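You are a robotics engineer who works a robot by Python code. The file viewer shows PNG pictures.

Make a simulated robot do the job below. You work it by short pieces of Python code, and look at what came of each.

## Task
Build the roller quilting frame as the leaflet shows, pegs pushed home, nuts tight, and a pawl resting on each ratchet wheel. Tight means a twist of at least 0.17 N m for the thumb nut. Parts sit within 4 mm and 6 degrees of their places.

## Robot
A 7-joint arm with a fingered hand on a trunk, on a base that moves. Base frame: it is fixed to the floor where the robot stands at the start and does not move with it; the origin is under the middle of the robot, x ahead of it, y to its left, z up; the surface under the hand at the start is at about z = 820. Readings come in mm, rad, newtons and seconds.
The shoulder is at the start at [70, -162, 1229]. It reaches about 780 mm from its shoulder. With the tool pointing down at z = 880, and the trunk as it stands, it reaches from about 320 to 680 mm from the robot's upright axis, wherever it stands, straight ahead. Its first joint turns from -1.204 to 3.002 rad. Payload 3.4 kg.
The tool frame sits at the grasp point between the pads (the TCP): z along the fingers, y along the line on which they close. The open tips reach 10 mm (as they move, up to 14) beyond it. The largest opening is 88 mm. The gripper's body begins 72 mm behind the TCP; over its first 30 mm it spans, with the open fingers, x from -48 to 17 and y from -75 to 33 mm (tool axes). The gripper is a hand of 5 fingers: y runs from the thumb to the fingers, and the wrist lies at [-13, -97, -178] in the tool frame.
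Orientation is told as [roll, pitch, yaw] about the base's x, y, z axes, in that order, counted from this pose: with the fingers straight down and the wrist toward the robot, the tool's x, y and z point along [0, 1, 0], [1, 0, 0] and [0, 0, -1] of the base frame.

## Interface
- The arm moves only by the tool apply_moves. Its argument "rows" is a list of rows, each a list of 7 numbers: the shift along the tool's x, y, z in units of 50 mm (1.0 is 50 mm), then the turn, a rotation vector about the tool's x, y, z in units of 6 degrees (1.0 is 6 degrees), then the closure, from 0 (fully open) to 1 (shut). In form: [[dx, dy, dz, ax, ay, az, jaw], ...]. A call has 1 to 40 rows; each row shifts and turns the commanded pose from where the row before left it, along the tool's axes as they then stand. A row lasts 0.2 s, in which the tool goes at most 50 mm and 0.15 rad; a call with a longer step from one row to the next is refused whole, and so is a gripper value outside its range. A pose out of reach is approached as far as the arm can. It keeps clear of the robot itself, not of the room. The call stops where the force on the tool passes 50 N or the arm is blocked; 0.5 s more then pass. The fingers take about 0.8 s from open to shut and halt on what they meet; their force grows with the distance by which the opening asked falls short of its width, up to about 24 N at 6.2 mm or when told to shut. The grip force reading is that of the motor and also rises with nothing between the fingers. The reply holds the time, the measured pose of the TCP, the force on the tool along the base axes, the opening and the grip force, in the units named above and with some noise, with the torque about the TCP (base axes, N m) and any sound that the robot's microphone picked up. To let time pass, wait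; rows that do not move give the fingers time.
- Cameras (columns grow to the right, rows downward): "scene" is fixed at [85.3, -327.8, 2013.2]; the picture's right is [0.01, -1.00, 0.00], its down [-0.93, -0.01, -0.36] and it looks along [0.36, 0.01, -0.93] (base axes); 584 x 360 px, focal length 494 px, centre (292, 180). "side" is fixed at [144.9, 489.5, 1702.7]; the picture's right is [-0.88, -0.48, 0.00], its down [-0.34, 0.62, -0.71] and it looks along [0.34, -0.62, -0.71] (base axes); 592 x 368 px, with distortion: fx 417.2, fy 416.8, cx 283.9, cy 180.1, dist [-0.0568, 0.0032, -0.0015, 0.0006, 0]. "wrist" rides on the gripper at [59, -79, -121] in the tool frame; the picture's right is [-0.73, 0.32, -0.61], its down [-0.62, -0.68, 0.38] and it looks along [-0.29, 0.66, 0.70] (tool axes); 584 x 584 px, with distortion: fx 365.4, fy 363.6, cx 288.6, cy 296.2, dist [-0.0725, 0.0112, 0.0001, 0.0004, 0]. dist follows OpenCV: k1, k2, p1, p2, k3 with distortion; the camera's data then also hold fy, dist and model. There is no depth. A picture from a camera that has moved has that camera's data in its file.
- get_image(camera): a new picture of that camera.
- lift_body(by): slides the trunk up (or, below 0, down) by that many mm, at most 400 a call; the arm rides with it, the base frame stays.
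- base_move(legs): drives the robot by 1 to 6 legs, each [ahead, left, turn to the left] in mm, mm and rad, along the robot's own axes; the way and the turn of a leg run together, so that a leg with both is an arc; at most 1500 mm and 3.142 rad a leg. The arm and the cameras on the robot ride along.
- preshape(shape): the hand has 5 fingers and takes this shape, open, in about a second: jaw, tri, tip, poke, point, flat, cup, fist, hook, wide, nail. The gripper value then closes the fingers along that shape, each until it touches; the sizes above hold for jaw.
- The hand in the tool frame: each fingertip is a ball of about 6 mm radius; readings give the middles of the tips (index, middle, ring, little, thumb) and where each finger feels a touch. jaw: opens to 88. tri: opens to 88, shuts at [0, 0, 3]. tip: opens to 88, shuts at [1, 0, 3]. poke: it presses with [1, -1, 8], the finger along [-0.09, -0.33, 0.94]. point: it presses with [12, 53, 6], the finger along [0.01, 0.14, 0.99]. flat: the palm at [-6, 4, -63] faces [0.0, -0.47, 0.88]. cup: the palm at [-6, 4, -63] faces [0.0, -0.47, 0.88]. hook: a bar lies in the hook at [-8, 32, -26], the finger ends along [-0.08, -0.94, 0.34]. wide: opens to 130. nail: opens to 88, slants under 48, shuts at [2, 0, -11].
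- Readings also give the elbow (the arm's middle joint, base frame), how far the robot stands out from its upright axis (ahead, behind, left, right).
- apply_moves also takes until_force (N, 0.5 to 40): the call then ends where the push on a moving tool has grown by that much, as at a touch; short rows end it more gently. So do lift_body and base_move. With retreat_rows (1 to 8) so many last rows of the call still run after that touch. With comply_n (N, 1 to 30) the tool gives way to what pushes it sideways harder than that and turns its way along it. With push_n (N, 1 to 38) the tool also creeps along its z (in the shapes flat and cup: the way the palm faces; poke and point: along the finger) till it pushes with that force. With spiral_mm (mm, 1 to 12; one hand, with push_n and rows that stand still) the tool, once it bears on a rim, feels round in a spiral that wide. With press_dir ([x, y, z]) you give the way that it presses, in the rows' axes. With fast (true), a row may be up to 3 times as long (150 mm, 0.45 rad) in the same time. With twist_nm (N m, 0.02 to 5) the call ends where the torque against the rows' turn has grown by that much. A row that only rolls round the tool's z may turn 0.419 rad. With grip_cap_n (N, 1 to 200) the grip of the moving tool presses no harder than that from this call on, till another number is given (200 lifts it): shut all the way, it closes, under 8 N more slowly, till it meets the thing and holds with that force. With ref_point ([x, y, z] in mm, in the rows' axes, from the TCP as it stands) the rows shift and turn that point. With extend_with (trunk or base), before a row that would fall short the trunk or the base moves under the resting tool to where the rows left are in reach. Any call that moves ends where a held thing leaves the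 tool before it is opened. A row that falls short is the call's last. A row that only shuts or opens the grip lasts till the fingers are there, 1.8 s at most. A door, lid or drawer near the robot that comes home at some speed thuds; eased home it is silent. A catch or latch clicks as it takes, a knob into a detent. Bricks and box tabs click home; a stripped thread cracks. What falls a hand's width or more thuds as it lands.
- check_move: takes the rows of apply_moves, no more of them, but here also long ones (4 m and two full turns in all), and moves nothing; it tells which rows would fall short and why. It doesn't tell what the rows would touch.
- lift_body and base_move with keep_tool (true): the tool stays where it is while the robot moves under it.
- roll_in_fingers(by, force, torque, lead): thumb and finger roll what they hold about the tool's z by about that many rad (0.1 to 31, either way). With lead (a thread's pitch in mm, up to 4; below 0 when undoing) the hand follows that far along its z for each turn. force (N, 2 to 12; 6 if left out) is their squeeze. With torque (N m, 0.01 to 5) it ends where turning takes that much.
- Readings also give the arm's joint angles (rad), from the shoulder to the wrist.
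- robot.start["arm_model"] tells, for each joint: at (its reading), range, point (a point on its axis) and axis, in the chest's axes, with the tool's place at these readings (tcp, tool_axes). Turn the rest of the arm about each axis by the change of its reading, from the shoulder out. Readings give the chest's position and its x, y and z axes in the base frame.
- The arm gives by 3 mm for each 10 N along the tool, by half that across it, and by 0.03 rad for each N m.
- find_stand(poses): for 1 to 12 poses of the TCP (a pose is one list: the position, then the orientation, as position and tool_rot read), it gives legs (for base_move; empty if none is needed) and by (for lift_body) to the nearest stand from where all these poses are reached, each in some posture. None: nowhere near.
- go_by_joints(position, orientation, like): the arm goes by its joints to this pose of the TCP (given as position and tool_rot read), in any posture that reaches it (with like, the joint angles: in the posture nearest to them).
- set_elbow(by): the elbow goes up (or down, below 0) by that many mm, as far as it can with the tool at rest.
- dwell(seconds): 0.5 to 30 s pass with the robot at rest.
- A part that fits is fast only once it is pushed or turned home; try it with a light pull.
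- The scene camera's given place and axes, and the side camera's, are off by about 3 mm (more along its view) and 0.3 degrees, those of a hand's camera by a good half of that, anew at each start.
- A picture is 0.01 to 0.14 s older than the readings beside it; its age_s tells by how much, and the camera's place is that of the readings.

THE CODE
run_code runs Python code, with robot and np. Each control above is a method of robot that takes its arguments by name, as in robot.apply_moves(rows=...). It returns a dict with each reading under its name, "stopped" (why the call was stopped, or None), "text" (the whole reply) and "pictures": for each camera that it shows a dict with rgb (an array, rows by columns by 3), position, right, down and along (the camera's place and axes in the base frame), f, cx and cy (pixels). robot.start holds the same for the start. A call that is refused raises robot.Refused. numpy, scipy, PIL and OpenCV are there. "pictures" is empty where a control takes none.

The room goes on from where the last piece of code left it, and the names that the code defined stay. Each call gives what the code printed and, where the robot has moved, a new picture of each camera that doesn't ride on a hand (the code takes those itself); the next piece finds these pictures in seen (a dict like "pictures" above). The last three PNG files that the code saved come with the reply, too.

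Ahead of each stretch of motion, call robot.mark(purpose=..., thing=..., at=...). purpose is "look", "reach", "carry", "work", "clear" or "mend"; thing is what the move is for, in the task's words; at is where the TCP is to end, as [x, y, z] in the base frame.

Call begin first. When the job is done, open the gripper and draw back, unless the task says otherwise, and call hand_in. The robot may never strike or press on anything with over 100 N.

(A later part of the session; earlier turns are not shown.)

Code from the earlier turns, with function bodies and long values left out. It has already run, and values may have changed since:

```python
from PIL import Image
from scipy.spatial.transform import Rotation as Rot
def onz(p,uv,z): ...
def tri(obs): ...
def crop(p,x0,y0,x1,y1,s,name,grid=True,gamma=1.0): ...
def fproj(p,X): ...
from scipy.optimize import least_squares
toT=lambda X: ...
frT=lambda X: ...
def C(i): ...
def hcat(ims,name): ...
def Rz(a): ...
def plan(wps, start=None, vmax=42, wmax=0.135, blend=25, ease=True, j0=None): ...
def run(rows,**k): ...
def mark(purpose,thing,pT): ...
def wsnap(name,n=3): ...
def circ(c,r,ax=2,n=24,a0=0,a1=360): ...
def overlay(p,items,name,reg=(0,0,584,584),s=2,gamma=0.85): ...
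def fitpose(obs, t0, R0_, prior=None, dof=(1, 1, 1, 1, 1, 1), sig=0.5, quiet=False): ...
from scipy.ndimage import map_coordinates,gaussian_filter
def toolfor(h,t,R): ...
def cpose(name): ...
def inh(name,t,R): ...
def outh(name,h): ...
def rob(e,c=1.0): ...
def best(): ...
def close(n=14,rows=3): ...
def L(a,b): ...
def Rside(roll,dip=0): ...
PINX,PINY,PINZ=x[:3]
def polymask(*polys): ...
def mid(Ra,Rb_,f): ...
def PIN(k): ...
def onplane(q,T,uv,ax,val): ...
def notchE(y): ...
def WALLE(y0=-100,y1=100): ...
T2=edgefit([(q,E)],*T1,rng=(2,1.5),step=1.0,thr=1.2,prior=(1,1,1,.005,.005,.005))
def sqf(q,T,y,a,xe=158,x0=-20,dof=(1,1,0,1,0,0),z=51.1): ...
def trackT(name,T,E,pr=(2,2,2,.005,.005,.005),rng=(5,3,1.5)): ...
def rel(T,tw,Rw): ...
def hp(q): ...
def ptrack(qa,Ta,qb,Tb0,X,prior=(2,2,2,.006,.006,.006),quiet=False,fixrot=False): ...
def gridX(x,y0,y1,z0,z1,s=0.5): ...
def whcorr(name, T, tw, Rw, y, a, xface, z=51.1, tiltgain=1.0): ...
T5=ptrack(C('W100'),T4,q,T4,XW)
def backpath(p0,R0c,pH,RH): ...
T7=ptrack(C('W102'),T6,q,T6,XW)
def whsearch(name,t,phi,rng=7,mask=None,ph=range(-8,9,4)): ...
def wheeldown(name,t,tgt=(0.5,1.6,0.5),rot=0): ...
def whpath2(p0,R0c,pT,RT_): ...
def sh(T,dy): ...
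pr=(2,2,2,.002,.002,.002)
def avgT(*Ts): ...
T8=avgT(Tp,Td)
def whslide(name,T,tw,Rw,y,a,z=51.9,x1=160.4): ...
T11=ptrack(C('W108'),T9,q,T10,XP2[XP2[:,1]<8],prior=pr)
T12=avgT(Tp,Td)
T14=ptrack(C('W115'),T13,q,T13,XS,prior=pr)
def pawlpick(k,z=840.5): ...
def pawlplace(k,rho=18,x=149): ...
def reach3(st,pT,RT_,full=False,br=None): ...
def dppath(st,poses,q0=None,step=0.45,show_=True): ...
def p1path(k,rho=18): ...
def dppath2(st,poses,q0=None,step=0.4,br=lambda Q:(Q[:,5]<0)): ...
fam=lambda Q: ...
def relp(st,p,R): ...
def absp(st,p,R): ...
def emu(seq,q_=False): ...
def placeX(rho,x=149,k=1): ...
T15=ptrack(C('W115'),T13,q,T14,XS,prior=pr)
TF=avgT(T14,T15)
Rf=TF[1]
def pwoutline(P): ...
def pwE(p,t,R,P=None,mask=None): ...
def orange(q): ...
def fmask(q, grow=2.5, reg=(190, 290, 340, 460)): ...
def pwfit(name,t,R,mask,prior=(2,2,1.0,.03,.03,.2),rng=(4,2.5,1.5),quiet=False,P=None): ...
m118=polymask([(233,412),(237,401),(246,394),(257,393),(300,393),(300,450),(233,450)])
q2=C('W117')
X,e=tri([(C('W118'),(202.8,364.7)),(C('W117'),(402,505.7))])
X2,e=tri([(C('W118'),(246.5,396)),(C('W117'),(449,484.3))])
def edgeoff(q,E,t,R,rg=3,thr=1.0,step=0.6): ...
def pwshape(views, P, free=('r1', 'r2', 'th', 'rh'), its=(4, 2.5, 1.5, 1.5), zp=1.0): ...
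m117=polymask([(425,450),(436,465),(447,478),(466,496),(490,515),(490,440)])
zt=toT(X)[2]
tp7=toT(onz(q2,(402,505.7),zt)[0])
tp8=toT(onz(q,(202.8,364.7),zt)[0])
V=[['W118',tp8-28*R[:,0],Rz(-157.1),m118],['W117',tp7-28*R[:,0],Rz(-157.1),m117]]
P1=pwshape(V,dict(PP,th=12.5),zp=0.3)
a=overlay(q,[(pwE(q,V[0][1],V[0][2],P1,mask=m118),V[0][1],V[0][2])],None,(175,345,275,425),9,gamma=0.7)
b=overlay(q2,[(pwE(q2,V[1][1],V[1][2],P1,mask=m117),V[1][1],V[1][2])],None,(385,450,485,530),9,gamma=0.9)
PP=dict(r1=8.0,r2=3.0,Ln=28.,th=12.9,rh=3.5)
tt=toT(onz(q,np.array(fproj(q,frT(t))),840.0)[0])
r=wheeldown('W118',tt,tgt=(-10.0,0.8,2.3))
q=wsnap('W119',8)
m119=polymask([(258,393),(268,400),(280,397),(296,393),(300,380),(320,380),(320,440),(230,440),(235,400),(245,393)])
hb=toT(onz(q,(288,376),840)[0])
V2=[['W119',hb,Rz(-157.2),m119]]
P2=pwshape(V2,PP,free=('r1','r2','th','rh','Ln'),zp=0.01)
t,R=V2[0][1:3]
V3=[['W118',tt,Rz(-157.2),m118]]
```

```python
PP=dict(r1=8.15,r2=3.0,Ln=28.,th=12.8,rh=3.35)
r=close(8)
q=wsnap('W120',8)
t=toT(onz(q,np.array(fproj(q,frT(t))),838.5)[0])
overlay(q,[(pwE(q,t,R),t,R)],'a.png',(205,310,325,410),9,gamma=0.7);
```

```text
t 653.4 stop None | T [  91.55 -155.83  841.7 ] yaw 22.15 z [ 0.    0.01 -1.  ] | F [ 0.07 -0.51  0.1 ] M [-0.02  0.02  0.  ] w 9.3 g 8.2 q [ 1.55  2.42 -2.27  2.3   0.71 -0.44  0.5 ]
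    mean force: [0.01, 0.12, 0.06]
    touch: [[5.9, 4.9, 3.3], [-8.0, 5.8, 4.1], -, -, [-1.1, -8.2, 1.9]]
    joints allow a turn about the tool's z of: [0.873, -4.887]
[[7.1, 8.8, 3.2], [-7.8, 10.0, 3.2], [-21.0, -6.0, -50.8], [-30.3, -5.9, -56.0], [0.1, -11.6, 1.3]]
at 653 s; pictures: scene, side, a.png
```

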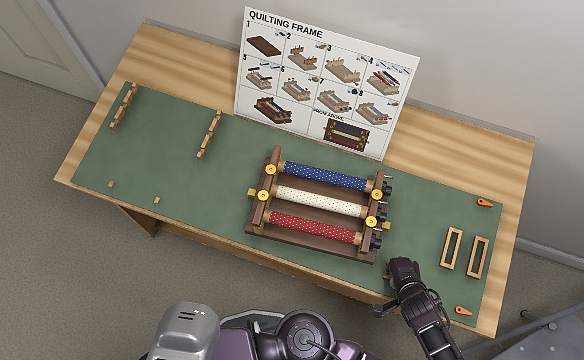

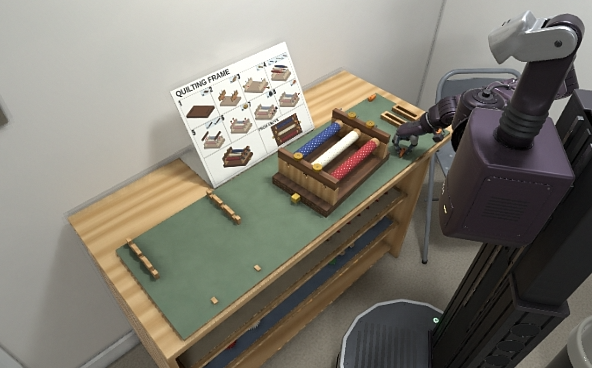

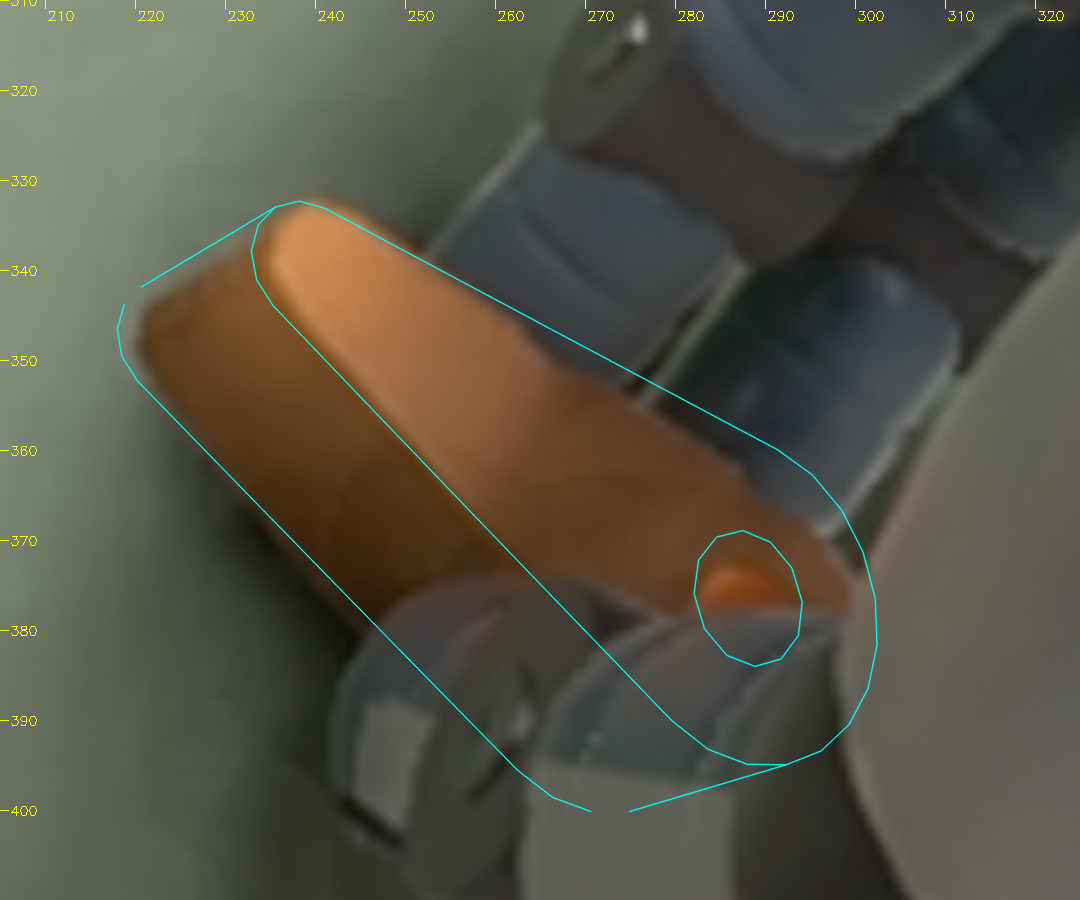

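```python
mX=polymask([(244,382),(252,376),(264,374),(272,376),(280,380),(290,379),(298,379),(301,372),(325,372),(325,440),(236,440)])
t,R,H=pwfit('W120',t+R@[-0.3,0.8,0],R,mX,prior=(2,2,0.7,.06,.06,.2))
overlay(q,[(pwE(q,t,R,mask=mX),t,R)],'a.png',(205,310,325,410),9,gamma=0.7)
def pwtarget(H,T,k,elev,xin,y=None,z=None):
    # pawl's z (top face) along the frame's +x; tail 'elev' degrees above the forward direction; inner face at xin
    e=np.radians(elev); xt=np.array([0,-np.cos(e),np.sin(e)]); zt=np.array([1.,0,0]); Rw=T[1]@np.c_[xt,np.cross(zt,xt),zt]
    return toolfor(H,T[0]+T[1]@[xin+PP['th'],PINY+66.15*k if y is None else y,PINZ if z is None else z],Rw)
pT,RTt=pwtarget(H,TF,1,70,PINX+14); print(pT,Rot.from_matrix(Rside(0).T@RTt).as_rotvec(degrees=True),'wrist',pT+RTt@[-13,-97,-178])
p0,R0c=best()
wp=[(p0+[0,0,30],None,None),(p0+[5,15,85],mid(R0c,RTt,0.15),None),(pT+Rf@[25,-40,8],mid(R0c,RTt,0.9),None),(pT+Rf@[12,0,0],RTt,None),(pT,None,None)]
rows,ps=plan(wp,start=(p0,R0c),blend=20)
for p_,R_,j_ in ps: print((Rf.T@(p_-TF[0])).round(0),R_[:,2].round(2),'wrist',(p_+R_@[-13,-97,-178]).round(0))
print(robot.check_move(rows=rows+[[0,0,0.74,0,0,0,1]])['text'].split('\n')[0])
```

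```text
t [ 101.76 -151.84  838.18] rpy [   2.09    0.94 -162.68] n 126 / 130 med 0.21 sd [0.16 0.48 0.6  0.7  0.86 0.72]
in hand [-10.47  -0.66   3.43] axis [ 0.01  0.04 -1.  ] tail ang 4.8
[ 42.44  47.67 938.73] [ -1.95   0.82 -24.17] wrist [224.55 -23.36 883.46]
[ 214. -118.    7.] [-0.  0. -1.] wrist [ 141. -241. 1039.]
[ 217. -113.   40.] [-0.09  0.   -1.  ] wrist [ 159. -235. 1066.]
[ 220. -105.   67.] [-0.22 -0.   -0.98] wrist [ 183. -225. 1084.]
[220. -90.  75.] [-0.34 -0.   -0.94] wrist [ 202. -210. 1079.]
[219. -74.  77.] [-0.46 -0.01 -0.89] wrist [ 218. -192. 1066.]
[218. -57.  80.] [-0.57 -0.02 -0.82] wrist [ 233. -175. 1051.]
[216. -41.  82.] [-0.67 -0.02 -0.74] wrist [ 244. -157. 1034.]
[215. -25.  84.] [-0.76 -0.03 -0.65] wrist [ 254. -140. 1016.]
[214.  -8.  87.] [-0.84 -0.03 -0.55] wrist [ 260. -122.  996.]
[213.   8.  89.] [-0.9  -0.04 -0.44] wrist [ 264. -105.  975.]
[212.  24.  91.] [-0.95 -0.05 -0.32] wrist [264. -87. 953.]
[211.  41.  94.] [-0.98 -0.06 -0.2 ] wrist [261. -70. 931.]
[205.  66.  91.] [-1.   -0.06 -0.07] wrist [250. -45. 905.]
[195.  85.  87.] [-1.   -0.07  0.01] wrist [235. -25. 886.]
[186.  88.  87.] [-1.   -0.07  0.02] wrist [225. -23. 883.]
every row is in reach
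at 653 s; pictures: scene, side, a.png
```

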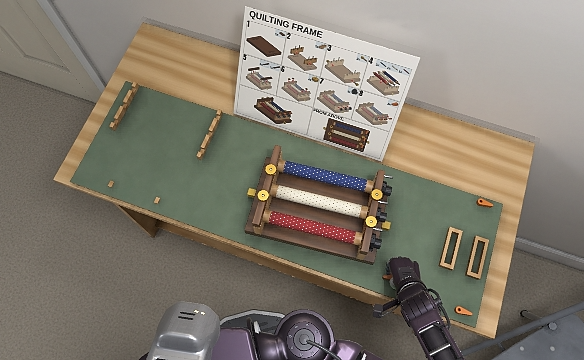

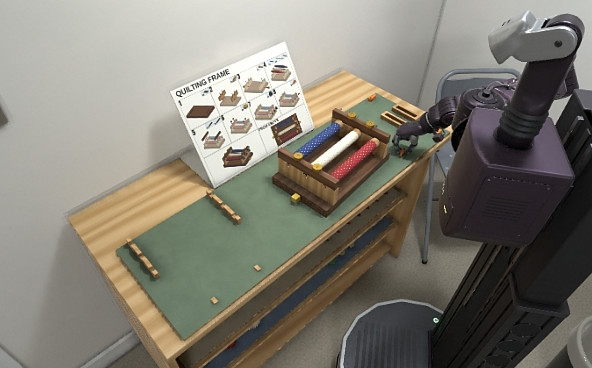

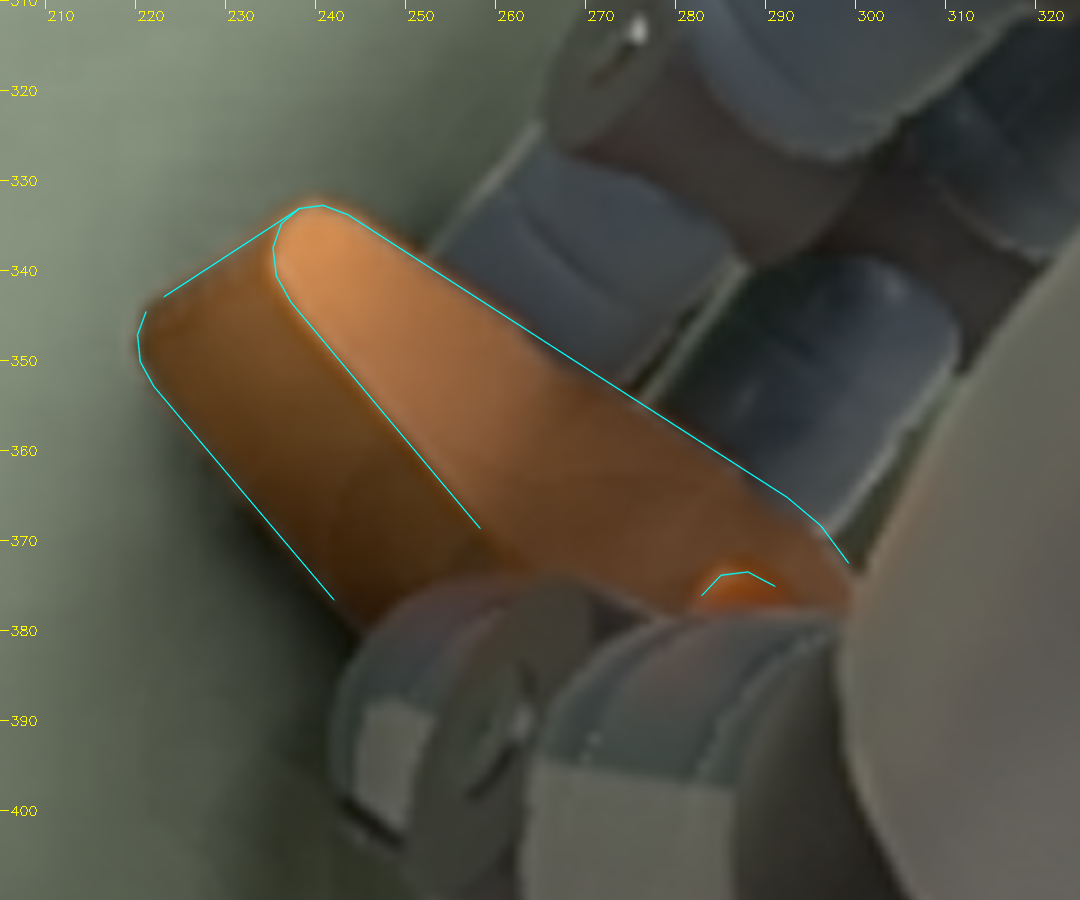

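```python
pT,RTt=pwtarget(H,TF,1,78,PINX+14); print(pT,Rot.from_matrix(Rside(0).T@RTt).as_rotvec(degrees=True),'wrist',pT+RTt@[-13,-97,-178])
wp=[(p0+[0,0,30],None,None),(p0+[5,15,85],mid(R0c,RTt,0.15),None),(pT+Rf@[25,-40,8],mid(R0c,RTt,0.9),None),(pT+Rf@[12,0,0],RTt,None),(pT,None,None)]
rows,ps=plan(wp,start=(p0,R0c),blend=20)
rows[0:1]=[[a*0.35 for a in rows[0][:6]]+[1.0],[a*0.65 for a in rows[0][:6]]+[1.0]]
tx=robot.check_move(rows=rows+[[0,0,0.74,0,0,0,1]])['text'].split('\n')[0]; print(tx); assert 'every row' in tx
mark('carry','pawl',pT+Rf@[-36,0,0])
r=run(rows); print(toT(r['elbow']))
q=wsnap('W121',8)
t,R=outh('W121',H)
overlay(q,[(WALLE(),*TF),(PIN(0),*TF),(PIN(1),*TF),(pwE(q,t,R,mask=mX),t,R,(255,0,255))],'a.png',(100,270,380,584),4,gamma=0.7);
```

```text
[ 42.3   49.05 939.17] [ -2.     0.64 -16.17] wrist [225.07 -28.82 896.84]
every row is in reach
t 658.8 stop None | T [ 42.42  48.21 939.6 ] yaw 3.36 z [-1.   -0.06  0.02] | F [-0.79 -0.17  2.  ] M [ 0.01  0.01 -0.01] w 9.3 g 8.0 q [ 2.88  2.33 -2.55  1.   -0.47  1.27  2.63]
    touch: [[6.5, 3.9, 2.9], [-7.8, 6.0, 2.1], -, -, [-1.1, -8.2, 2.6]]
    joints allow a turn about the tool's z of: [0.349, 0.0]
[ 150.54 -272.99  973.8 ]
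at 659 s; pictures: scene, side, a.png
```

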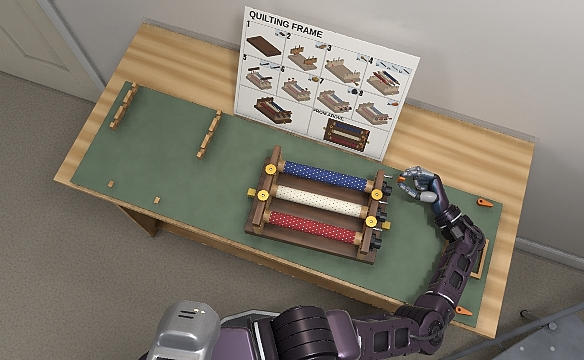

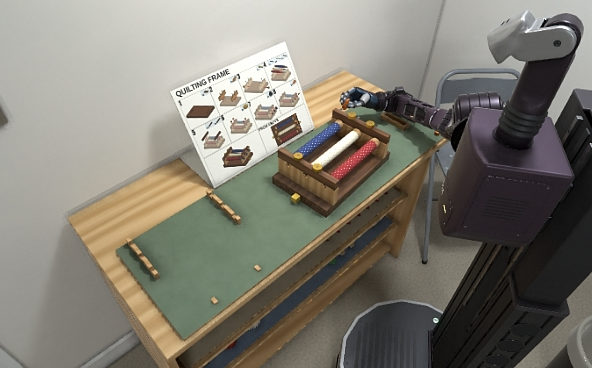

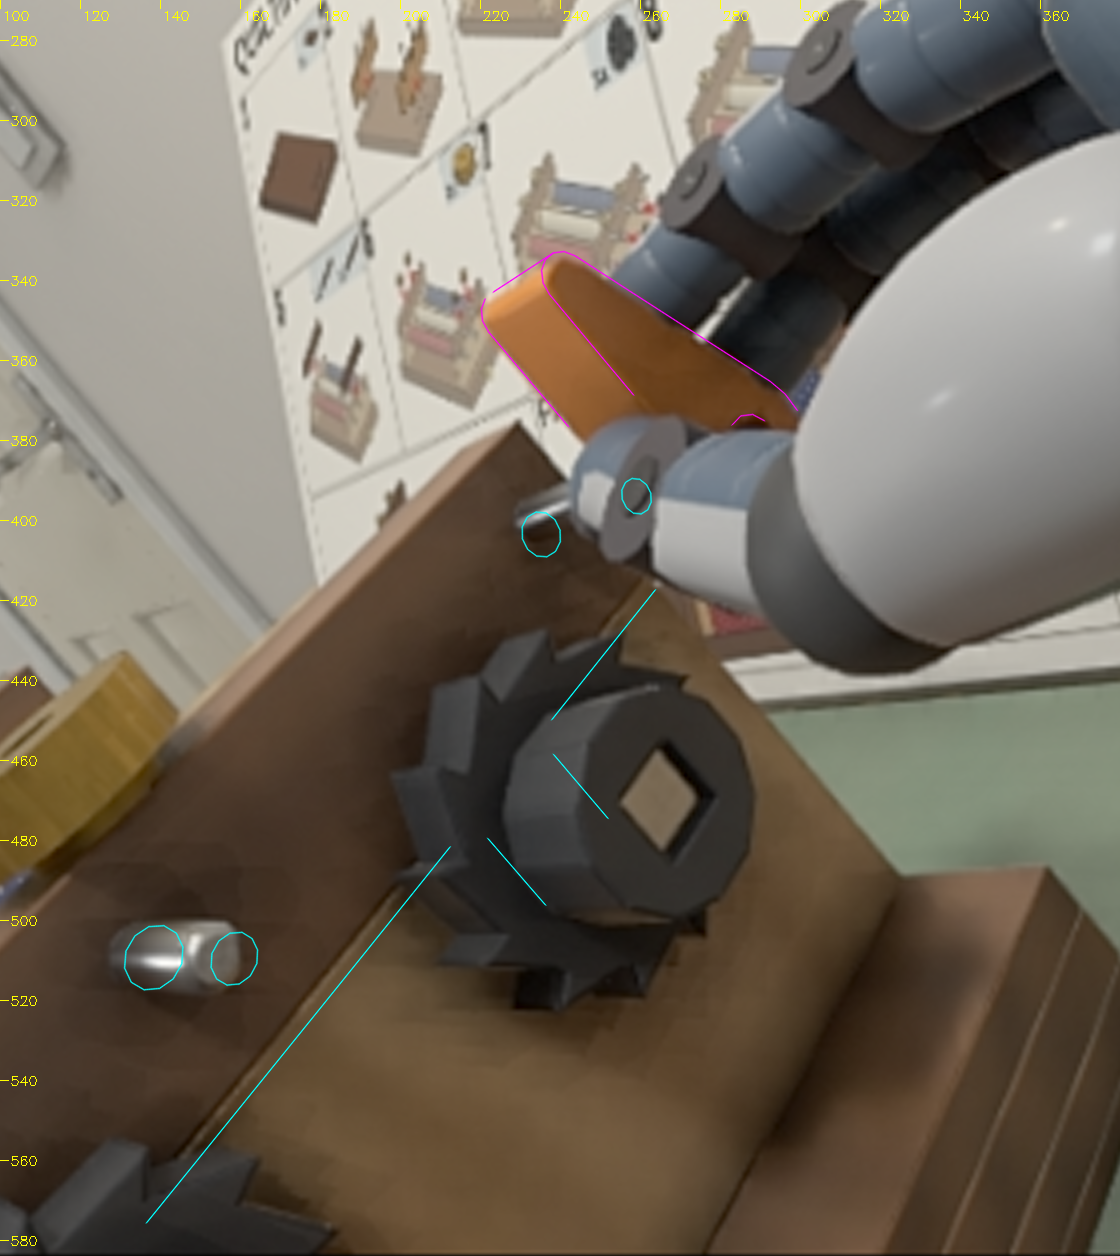

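```python
print(np.mean([robot.get_image(camera='wrist').get('wrist_force',[np.nan]*3) for i in range(6)],0))
VW=[('W98',T2),('W101',T5),('W103',T7),('W107',T8),('W110',T11),('W114',T12),('W116',T14),('W117',T15)]
rowsI=[]
for k in (1,0,-1):
    ims=[]
    for nm,T in VW:
        qq=C(nm); u,v=fproj(qq,frT(T[0]+T[1]@[PINX,PINY+66.15*k,PINZ]))
        if not(15<u<570 and 15<v<570): ims.append(np.zeros((240,240,3),np.uint8)); continue
        x0,y0=float(u)-12,float(v)-12
        im=overlay(qq,[(circ((PINX,PINY+66.15*k,PINZ),2.2,0,16),*T)],None,(x0,y0,x0+24.01,y0+24.01),10,gamma=0.7)[:240,:240]; ims.append(im)
    rowsI.append(np.hstack(ims))
Image.fromarray(np.vstack(rowsI)).save('a.png')
```

```text
[nan nan nan]
at 659 s; pictures: a.png
```

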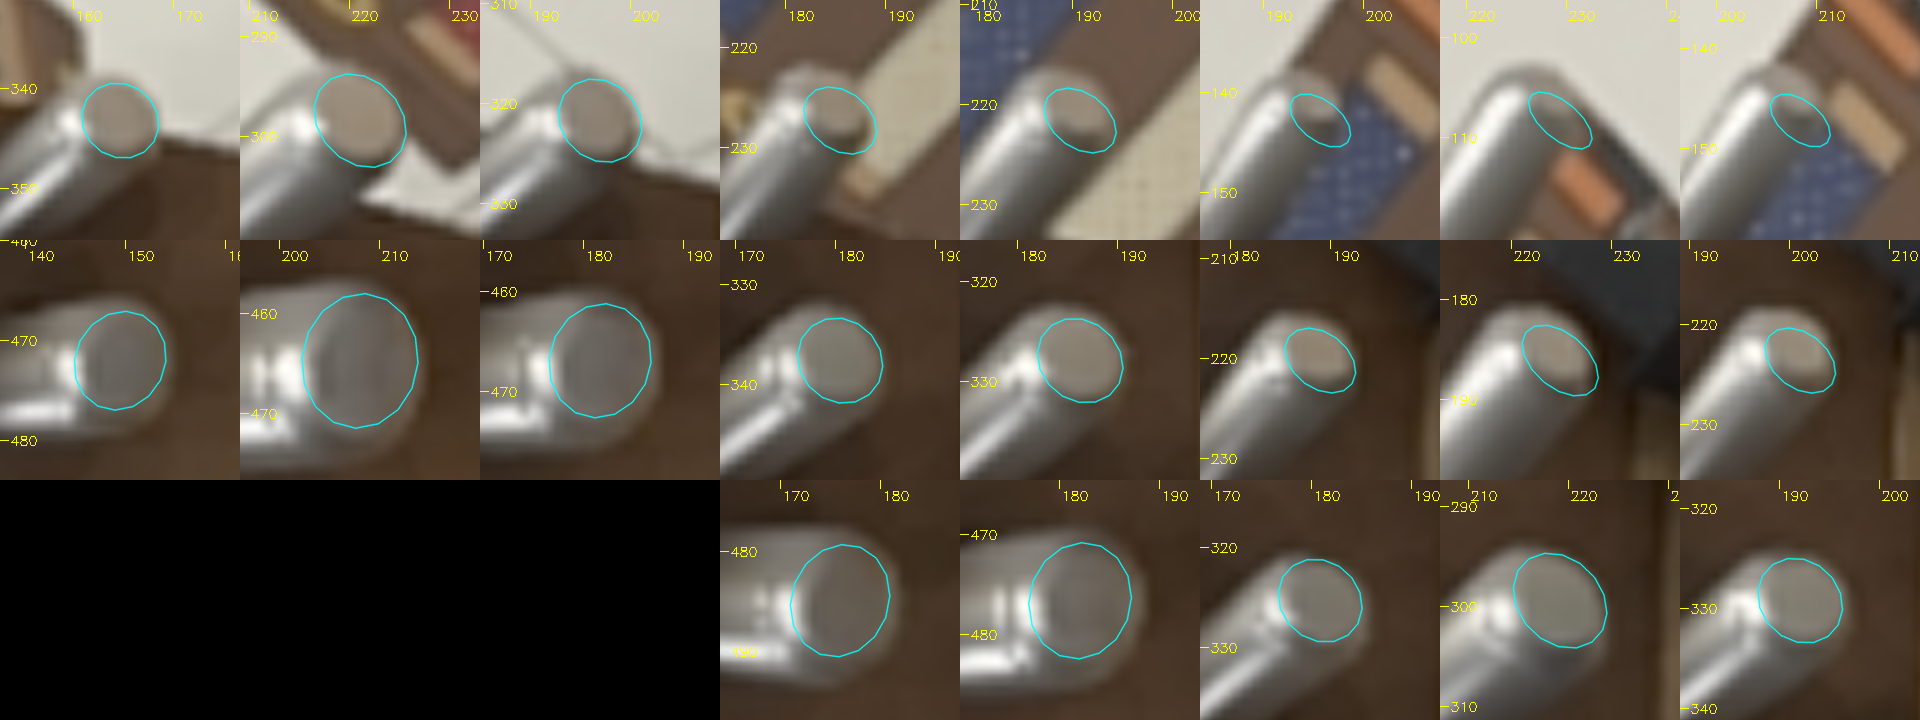

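```python
q=C('W121')
Ti=fitpose([(q,(133,100,88),(230,376.5)),(q,(PINX,PINY,PINZ),(155.5,508.3)),(q,(160.5,66.7,52),(267,470))],*TF,prior=(4,4,4,.002,.002,.002))
XB=np.vstack([gridX(133,46,100,85,89.5),gridX(133,-5,20,85,89.5),gridX(133,97.5,101.5,80,88),gridX(133,98,102.5,5,38),gridX(133,15,42,57,63),gridX(155.4,22.5,29,74,80.5,.3),gridX(133,22,29,78,81),gridX(133,88.5,94,78,81)])
Tq=[ptrack(C(nm),T,q,Ti,XB,prior=pr) for nm,T in [('W103',T7),('W98',T2),('W107',T8)]]
t,R,H=pwfit('W121',t,R,mX,prior=(2,2,0.5,.06,.06,.2))
def prel(T,t,R,k):
    top=T[1].T@(t-T[0]); ax=T[1].T@R[:,2]; inn=top-PP['th']*ax; xt=T[1].T@R[:,0]
    print('inner face hole',inn-[0,PINY+66.15*k,PINZ],'tilt y,z',np.degrees(ax[1:]),'elev %.1f'%np.degrees(np.arctan2(xt[2],-xt[1]))); return inn
for T in Tq: prel(T,t,R,1)
T16=avgT(*Tq)
a=overlay(q,[(WALLE(),*T16),(PIN(0),*T16),(PIN(1),*T16),(L((133,100,60),(133,100,88)),*T16),(pwE(q,t,R,mask=mX),t,R,(255,0,255))],None,(205,325,315,435),9,gamma=0.7)
b=overlay(q,[(WALLE(),*T16),(PIN(0),*T16)],None,(110,440,210,550),9,gamma=0.7); hcat([a,b],'a.png')
```

```text
t [-132.82  -59.97  853.73] rot [-0.55 -0.15  5.8 ] res [ 0.   0.3 -0.2 -0.3  0.3  0.2]
shift [ 0.43 -0.57  0.65] rot [0.22 0.24 0.12] corr 0.88 n 3426
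shift [ 1.13 -0.89  0.79] rot [ 0.27  0.13 -0.01] corr 0.77 n 3426
shift [-0.12 -0.69  0.26] rot [0.06 0.18 0.09] corr 0.92 n 3426
t [ 36.89  49.58 929.23] rpy [-98.1  -76.79 -76.64] n 119 / 123 med 0.20 sd [0.16 0.4  0.48 0.67 0.92 0.76]
in hand [-11.35  -0.73   3.7 ] axis [-0.03  0.03 -1.  ] tail ang 3.2
inner face hole [166.9   -0.22  -1.44] tilt y,z [-0.44 -1.75] elev 76.6
inner face hole [166.14   0.18  -1.68] tilt y,z [-0.31 -1.86] elev 76.6
inner face hole [167.44  -0.1   -0.98] tilt y,z [-0.41 -1.79] elev 76.4
at 659 s; pictures: a.png
```

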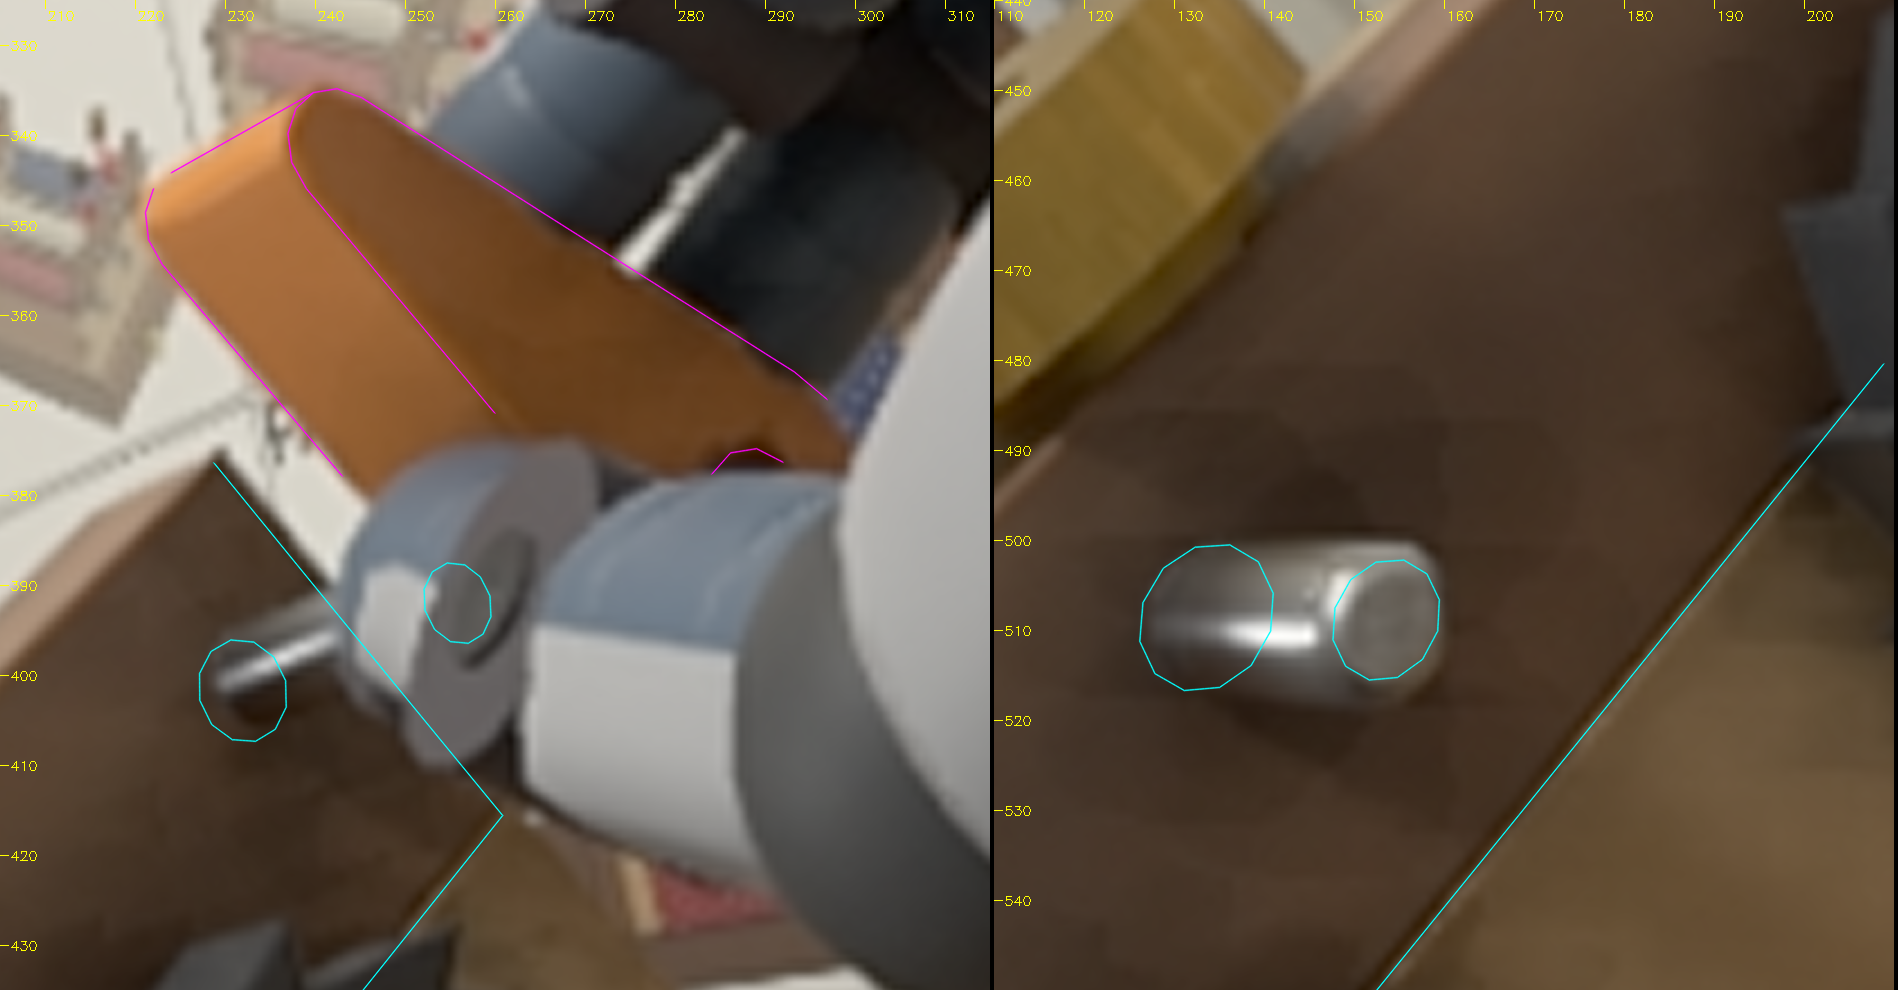

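```python
def pwmove(name,T,t,R,k,xin,elev=None,dy=0,dz=0,tiltgain=0.7):
    pc,Rc=cpose(name); H=inh(name,t,R); xt=T[1].T@R[:,0]; e=np.degrees(np.arctan2(xt[2],-xt[1])) if elev is None else elev
    _,R1=pwtarget(H,T,k,e,xin); R1=mid(Rc,R1,tiltgain)
    inn=H[0]-PP['th']*H[1][:,2]
    return (pc,Rc),T[0]+T[1]@[xin,PINY+66.15*k+dy,PINZ+dz]-R1@inn,R1
st,p1,R1=pwmove('W121',T16,t,R,1,PINX+2.3,dz=-0.2)
rows,_=plan([(p1,R1,None)],start=st,vmax=3.5,wmax=0.02)
print(robot.check_move(rows=rows+[[0,0,0.52,0,0,0,1]])['text'].split('\n')[0])
r=run(rows,until_force=2.5)
q=wsnap('W122',8)
t,R,H=pwfit('W122',*outh('W122',H),mX,prior=(2,2,0.5,.06,.06,.2))
Tq=[ptrack(C(nm),T,q,T16,XB[XB[:,1]<86],prior=pr) for nm,T in [('W121',T16),('W103',T7),('W107',T8)]]
for T in Tq: prel(T,t,R,1)
overlay(q,[(WALLE(),*Tq[0]),(PIN(0),*Tq[0]),(PIN(1),*Tq[0]),(pwE(q,t,R,mask=mX),t,R,(255,0,255))],'a.png',(205,325,315,435),9,gamma=0.7);
```

```text
every row is in reach
t 660.3 stop None | T [ 31.87  47.53 942.  ] yaw 3.99 z [-1.   -0.07 -0.01] | F [-0.1  0.6 -0.1] M [-0.04  0.01  0.02] w 9.3 g 8.5 q [ 2.85  2.33 -2.55  1.05 -0.47  1.23  2.63]
    touch: [[6.8, 3.9, 2.9], [-8.7, 5.8, 3.1], -, -, [-1.8, -8.7, 1.7]]
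    joints allow a turn about the tool's z of: [0.349, -0.175]
t [ 27.76  48.23 929.91] rpy [-94.73 -76.75 -79.19] n 120 / 125 med 0.31 sd [0.17 0.42 0.48 0.72 0.98 0.81]
in hand [-11.41  -0.7    3.88] axis [-0.03  0.03 -1.  ] tail ang 3.1
shift [-0.04  0.29 -0.92] rot [-0.01 -0.09 -0.02] corr 0.99 n 2386
shift [ 0.23  0.32 -0.82] rot [-0.04  0.26 -0.04] corr 0.91 n 2386
shift [-0.29  0.34 -1.13] rot [-0.05  0.   -0.1 ] corr 0.91 n 2386
inner face hole [157.63  -0.91   0.03] tilt y,z [ 0.36 -1.12] elev 76.4
inner face hole [157.34  -0.93   0.05] tilt y,z [ 0.38 -0.77] elev 76.4
inner face hole [157.8   -0.93   0.31] tilt y,z [ 0.45 -1.03] elev 76.4
at 660 s; pictures: scene, side, a.png
```

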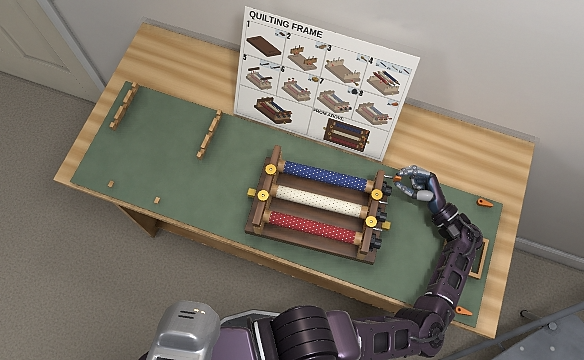

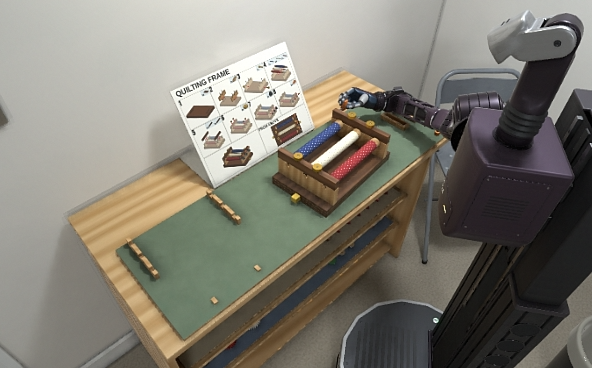

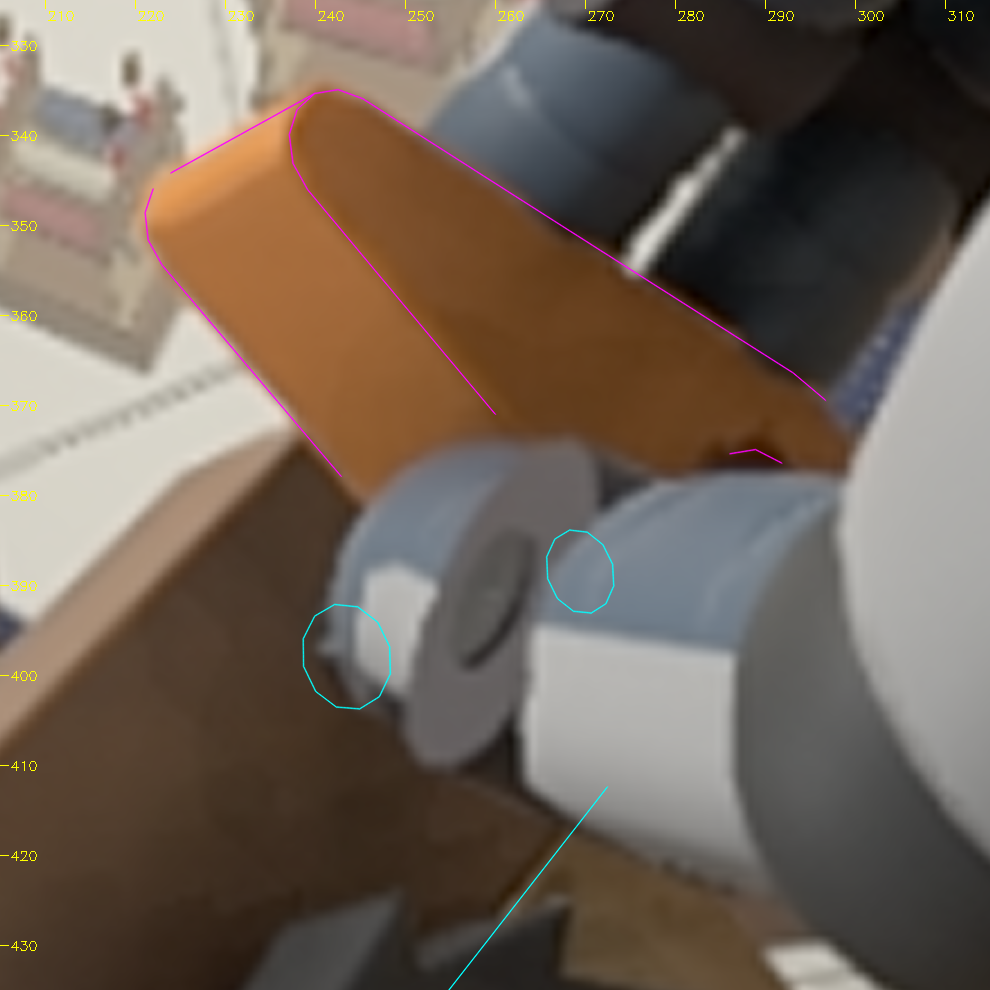

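```python
T17=avgT(*Tq)
def pwslide(name,T,t,R,k,dy=0,dz=0,x1=PINX+1.0,uf=2.5):
    st,p1,R1=pwmove(name,T,t,R,k,x1,dy=dy,dz=dz,tiltgain=0.5); Rf=T[1]
    rows,_=plan([(p1,R1,None)],start=st,vmax=1.0,wmax=0.012,ease=False)
    rows+=plan([(p1+Rf@[-5,0,0],None,None)],start=(p1,R1),vmax=1.5,ease=False)[0]
    rows+=plan([(p1+Rf@[-19.5,0,0],None,None)],start=(p1+Rf@[-5,0,0],R1),vmax=3.5,ease=False)[0]
    rows+=plan([(p1+Rf@[-24.5,0,0],None,None)],start=(p1+Rf@[-19.5,0,0],R1),vmax=1.2,ease=False)[0]
    return run(rows,until_force=uf)
r=pwslide('W122',T17,t,R,1,dz=-0.25)
q=wsnap('W123',8)
t,R,H=pwfit('W123',*outh('W123',H),mX,prior=(2,2,0.5,.06,.06,.2))
T18=ptrack(C('W122'),T17,q,T17,XB[XB[:,1]<75],prior=pr); prel(T18,t,R,1)
overlay(q,[(WALLE(),*T18),(PIN(0),*T18),(PIN(1),*T18),(pwE(q,t,R,mask=mX),t,R,(255,0,255))],'a.png',(150,300,380,540),4.5,gamma=0.7);
```

```text
t 662.4 stop stopped in row 8: the force on the tool changed by as much as was asked; the commanded pose now lies on the row's line, as far along as the tool got | T [ 26.77  48.2  941.6 ] yaw 4.22 z [-1.   -0.07 -0.01] | F [1.48 0.62 0.4 ] M [ 0.03 -0.01  0.  ] w 9.9 g 7.4 q [ 2.85  2.34 -2.56  1.07 -0.48  1.21  2.63]
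    touch: [[6.3, 3.3, 3.0], [-8.4, 5.0, 3.5], -, -, [-2.5, -7.5, 1.8]]
    joints allow a turn about the tool's z of: [0.349, -0.175]
    stopped in row 8: the force on the tool changed by as much as was asked; the commanded pose now lies on the row's line, as far along as the tool got
t [ 21.99  50.98 928.78] rpy [-85.03 -76.   -89.3 ] n 121 / 123 med 0.20 sd [0.16 0.37 0.47 0.67 0.93 0.7 ]
in hand [-12.21  -0.4    4.09] axis [-0.    0.03 -1.  ] tail ang 2.4
shift [-2.39  1.16  0.74] rot [ 0.12 -1.35  0.1 ] corr 0.96 n 2186
inner face hole [154.58   1.37  -2.6 ] tilt y,z [-0.4  -0.05] elev 75.7
at 662 s; pictures: scene, side, a.png
```

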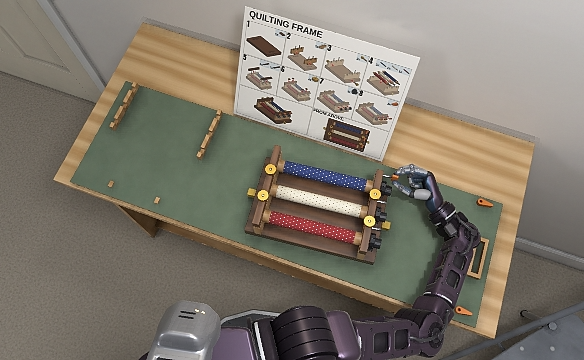

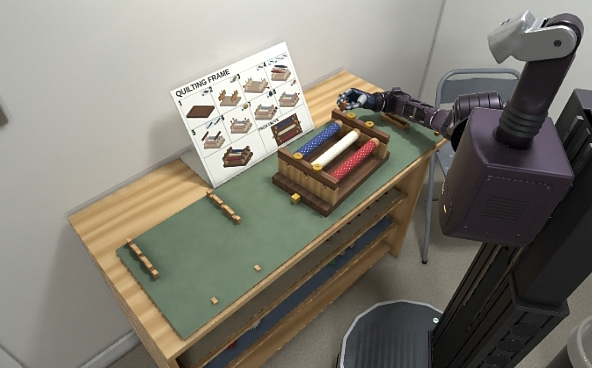

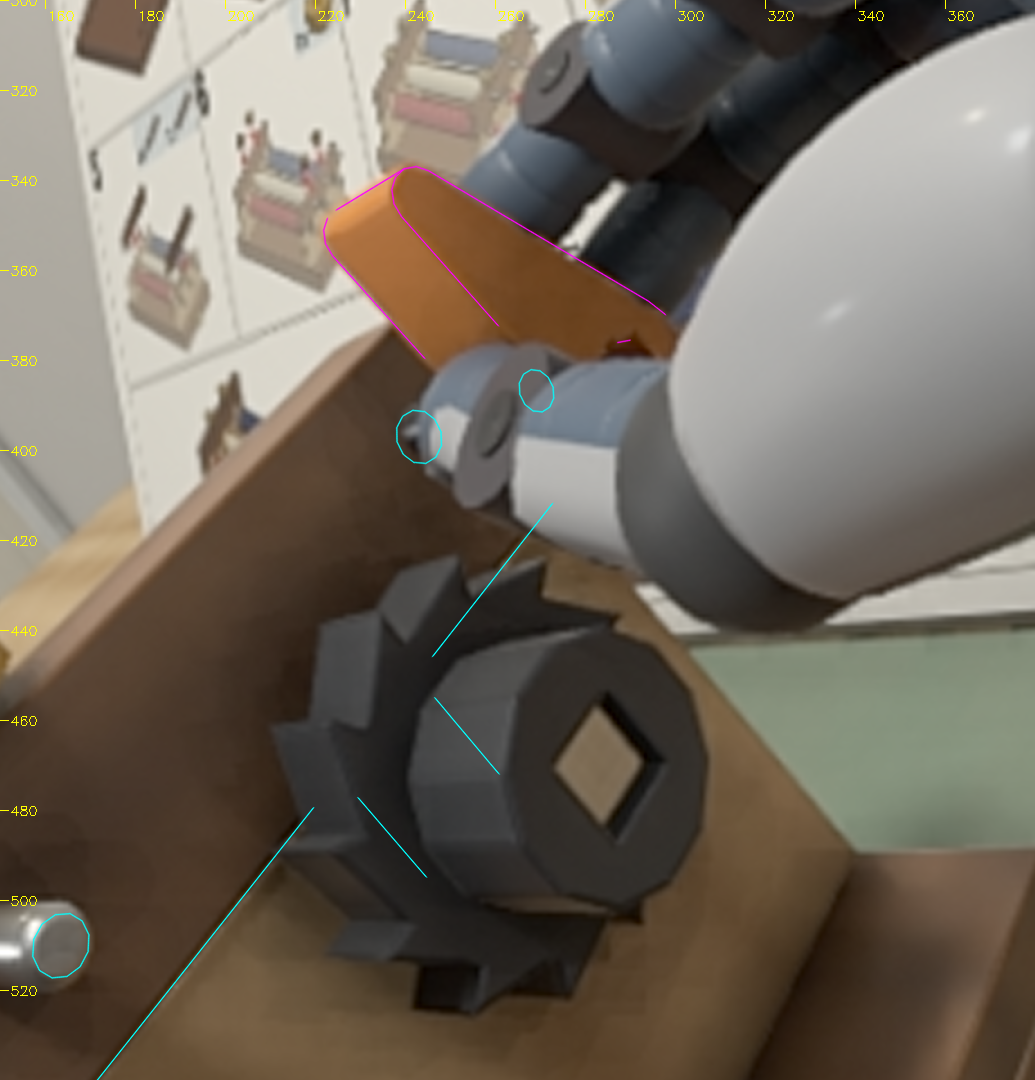

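```python
qa,qb=C('W122'),C('W123')
XC=np.vstack([gridX(133,46,100,85,89.5),gridX(133,-5,20,85,89.5),gridX(133,15,42,57,63),gridX(155.4,22.5,29,74,80.5,.3),gridX(133,22,29,78,81),gridX(133,98,102.5,5,38)])
hub=gridX(160.2,54,79,40,64); hub=hub[np.hypot(hub[:,1]-66.7,hub[:,2]-52)<12.5]
for nm,X,p_ in [('cap+wall loose',XC,(3,3,3,.03,.03,.03)),('cap+wall+hub',np.vstack([XC,hub[::2]]),(3,3,3,.03,.03,.03)),('cap+wall tight',XC,(3,3,3,.0005,.0005,.0005)),('cap+wall y only',XC,(3,3,3,.001,.03,.001))]:
    print(nm); T=ptrack(qa,T17,qb,T17,X,prior=p_); prel(T,t,R,1); print('   pin end moved',T17[1].T@(T[0]+T[1]@[PINX,91.9,PINZ]-T17[0])-[PINX,91.9,PINZ])
XBS=np.vstack([gridX(160,60,118,-25,3,0.7)])
Tb_=ptrack(qa,T17,qb,T17,XBS,prior=(3,3,3,.001,.001,.001))
ims=[crop(C(n),215,325,305,410,10,None,gamma=0.6) for n in('W122','W123')]; hcat(ims,'a.png')
ims=[crop(C(n),100,340,400,584,3.2,None,gamma=0.7) for n in('W122','W123')]; hcat(ims,'b.png')
```

```text
cap+wall loose
shift [-1.61  0.88  0.83] rot [ 0.21 -2.14  0.35] corr 0.97 n 3230
inner face hole [154.23   1.57  -2.97] tilt y,z [-0.64 -0.85] elev 75.7
   pin end moved [-2.21  0.99  1.52]
cap+wall+hub
shift [1.16 0.5  1.43] rot [-0.02  0.81 -0.24] corr 0.82 n 4197
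inner face hole [150.66   2.11  -2.84] tilt y,z [-0.07  2.11] elev 75.7
   pin end moved [1.5  0.43 1.28]
cap+wall tight
shift [0.1  0.8  1.24] rot [ 0.03 -0.03 -0.01] corr 0.82 n 3230
inner face hole [152.02   1.77  -2.76] tilt y,z [-0.3   1.27] elev 75.7
   pin end moved [0.1  0.79 1.27]
cap+wall y only
shift [-1.7   0.99  0.8 ] rot [ 0.18 -2.    0.13] corr 0.96 n 3230
inner face hole [154.16   1.53  -2.9 ] tilt y,z [-0.43 -0.71] elev 75.7
   pin end moved [-2.13  1.03  1.44]
shift [1.51 0.41 0.71] rot [-0.01 -0.01 -0.  ] corr 0.99 n 2900
at 662 s; pictures: a.png, b.png
```

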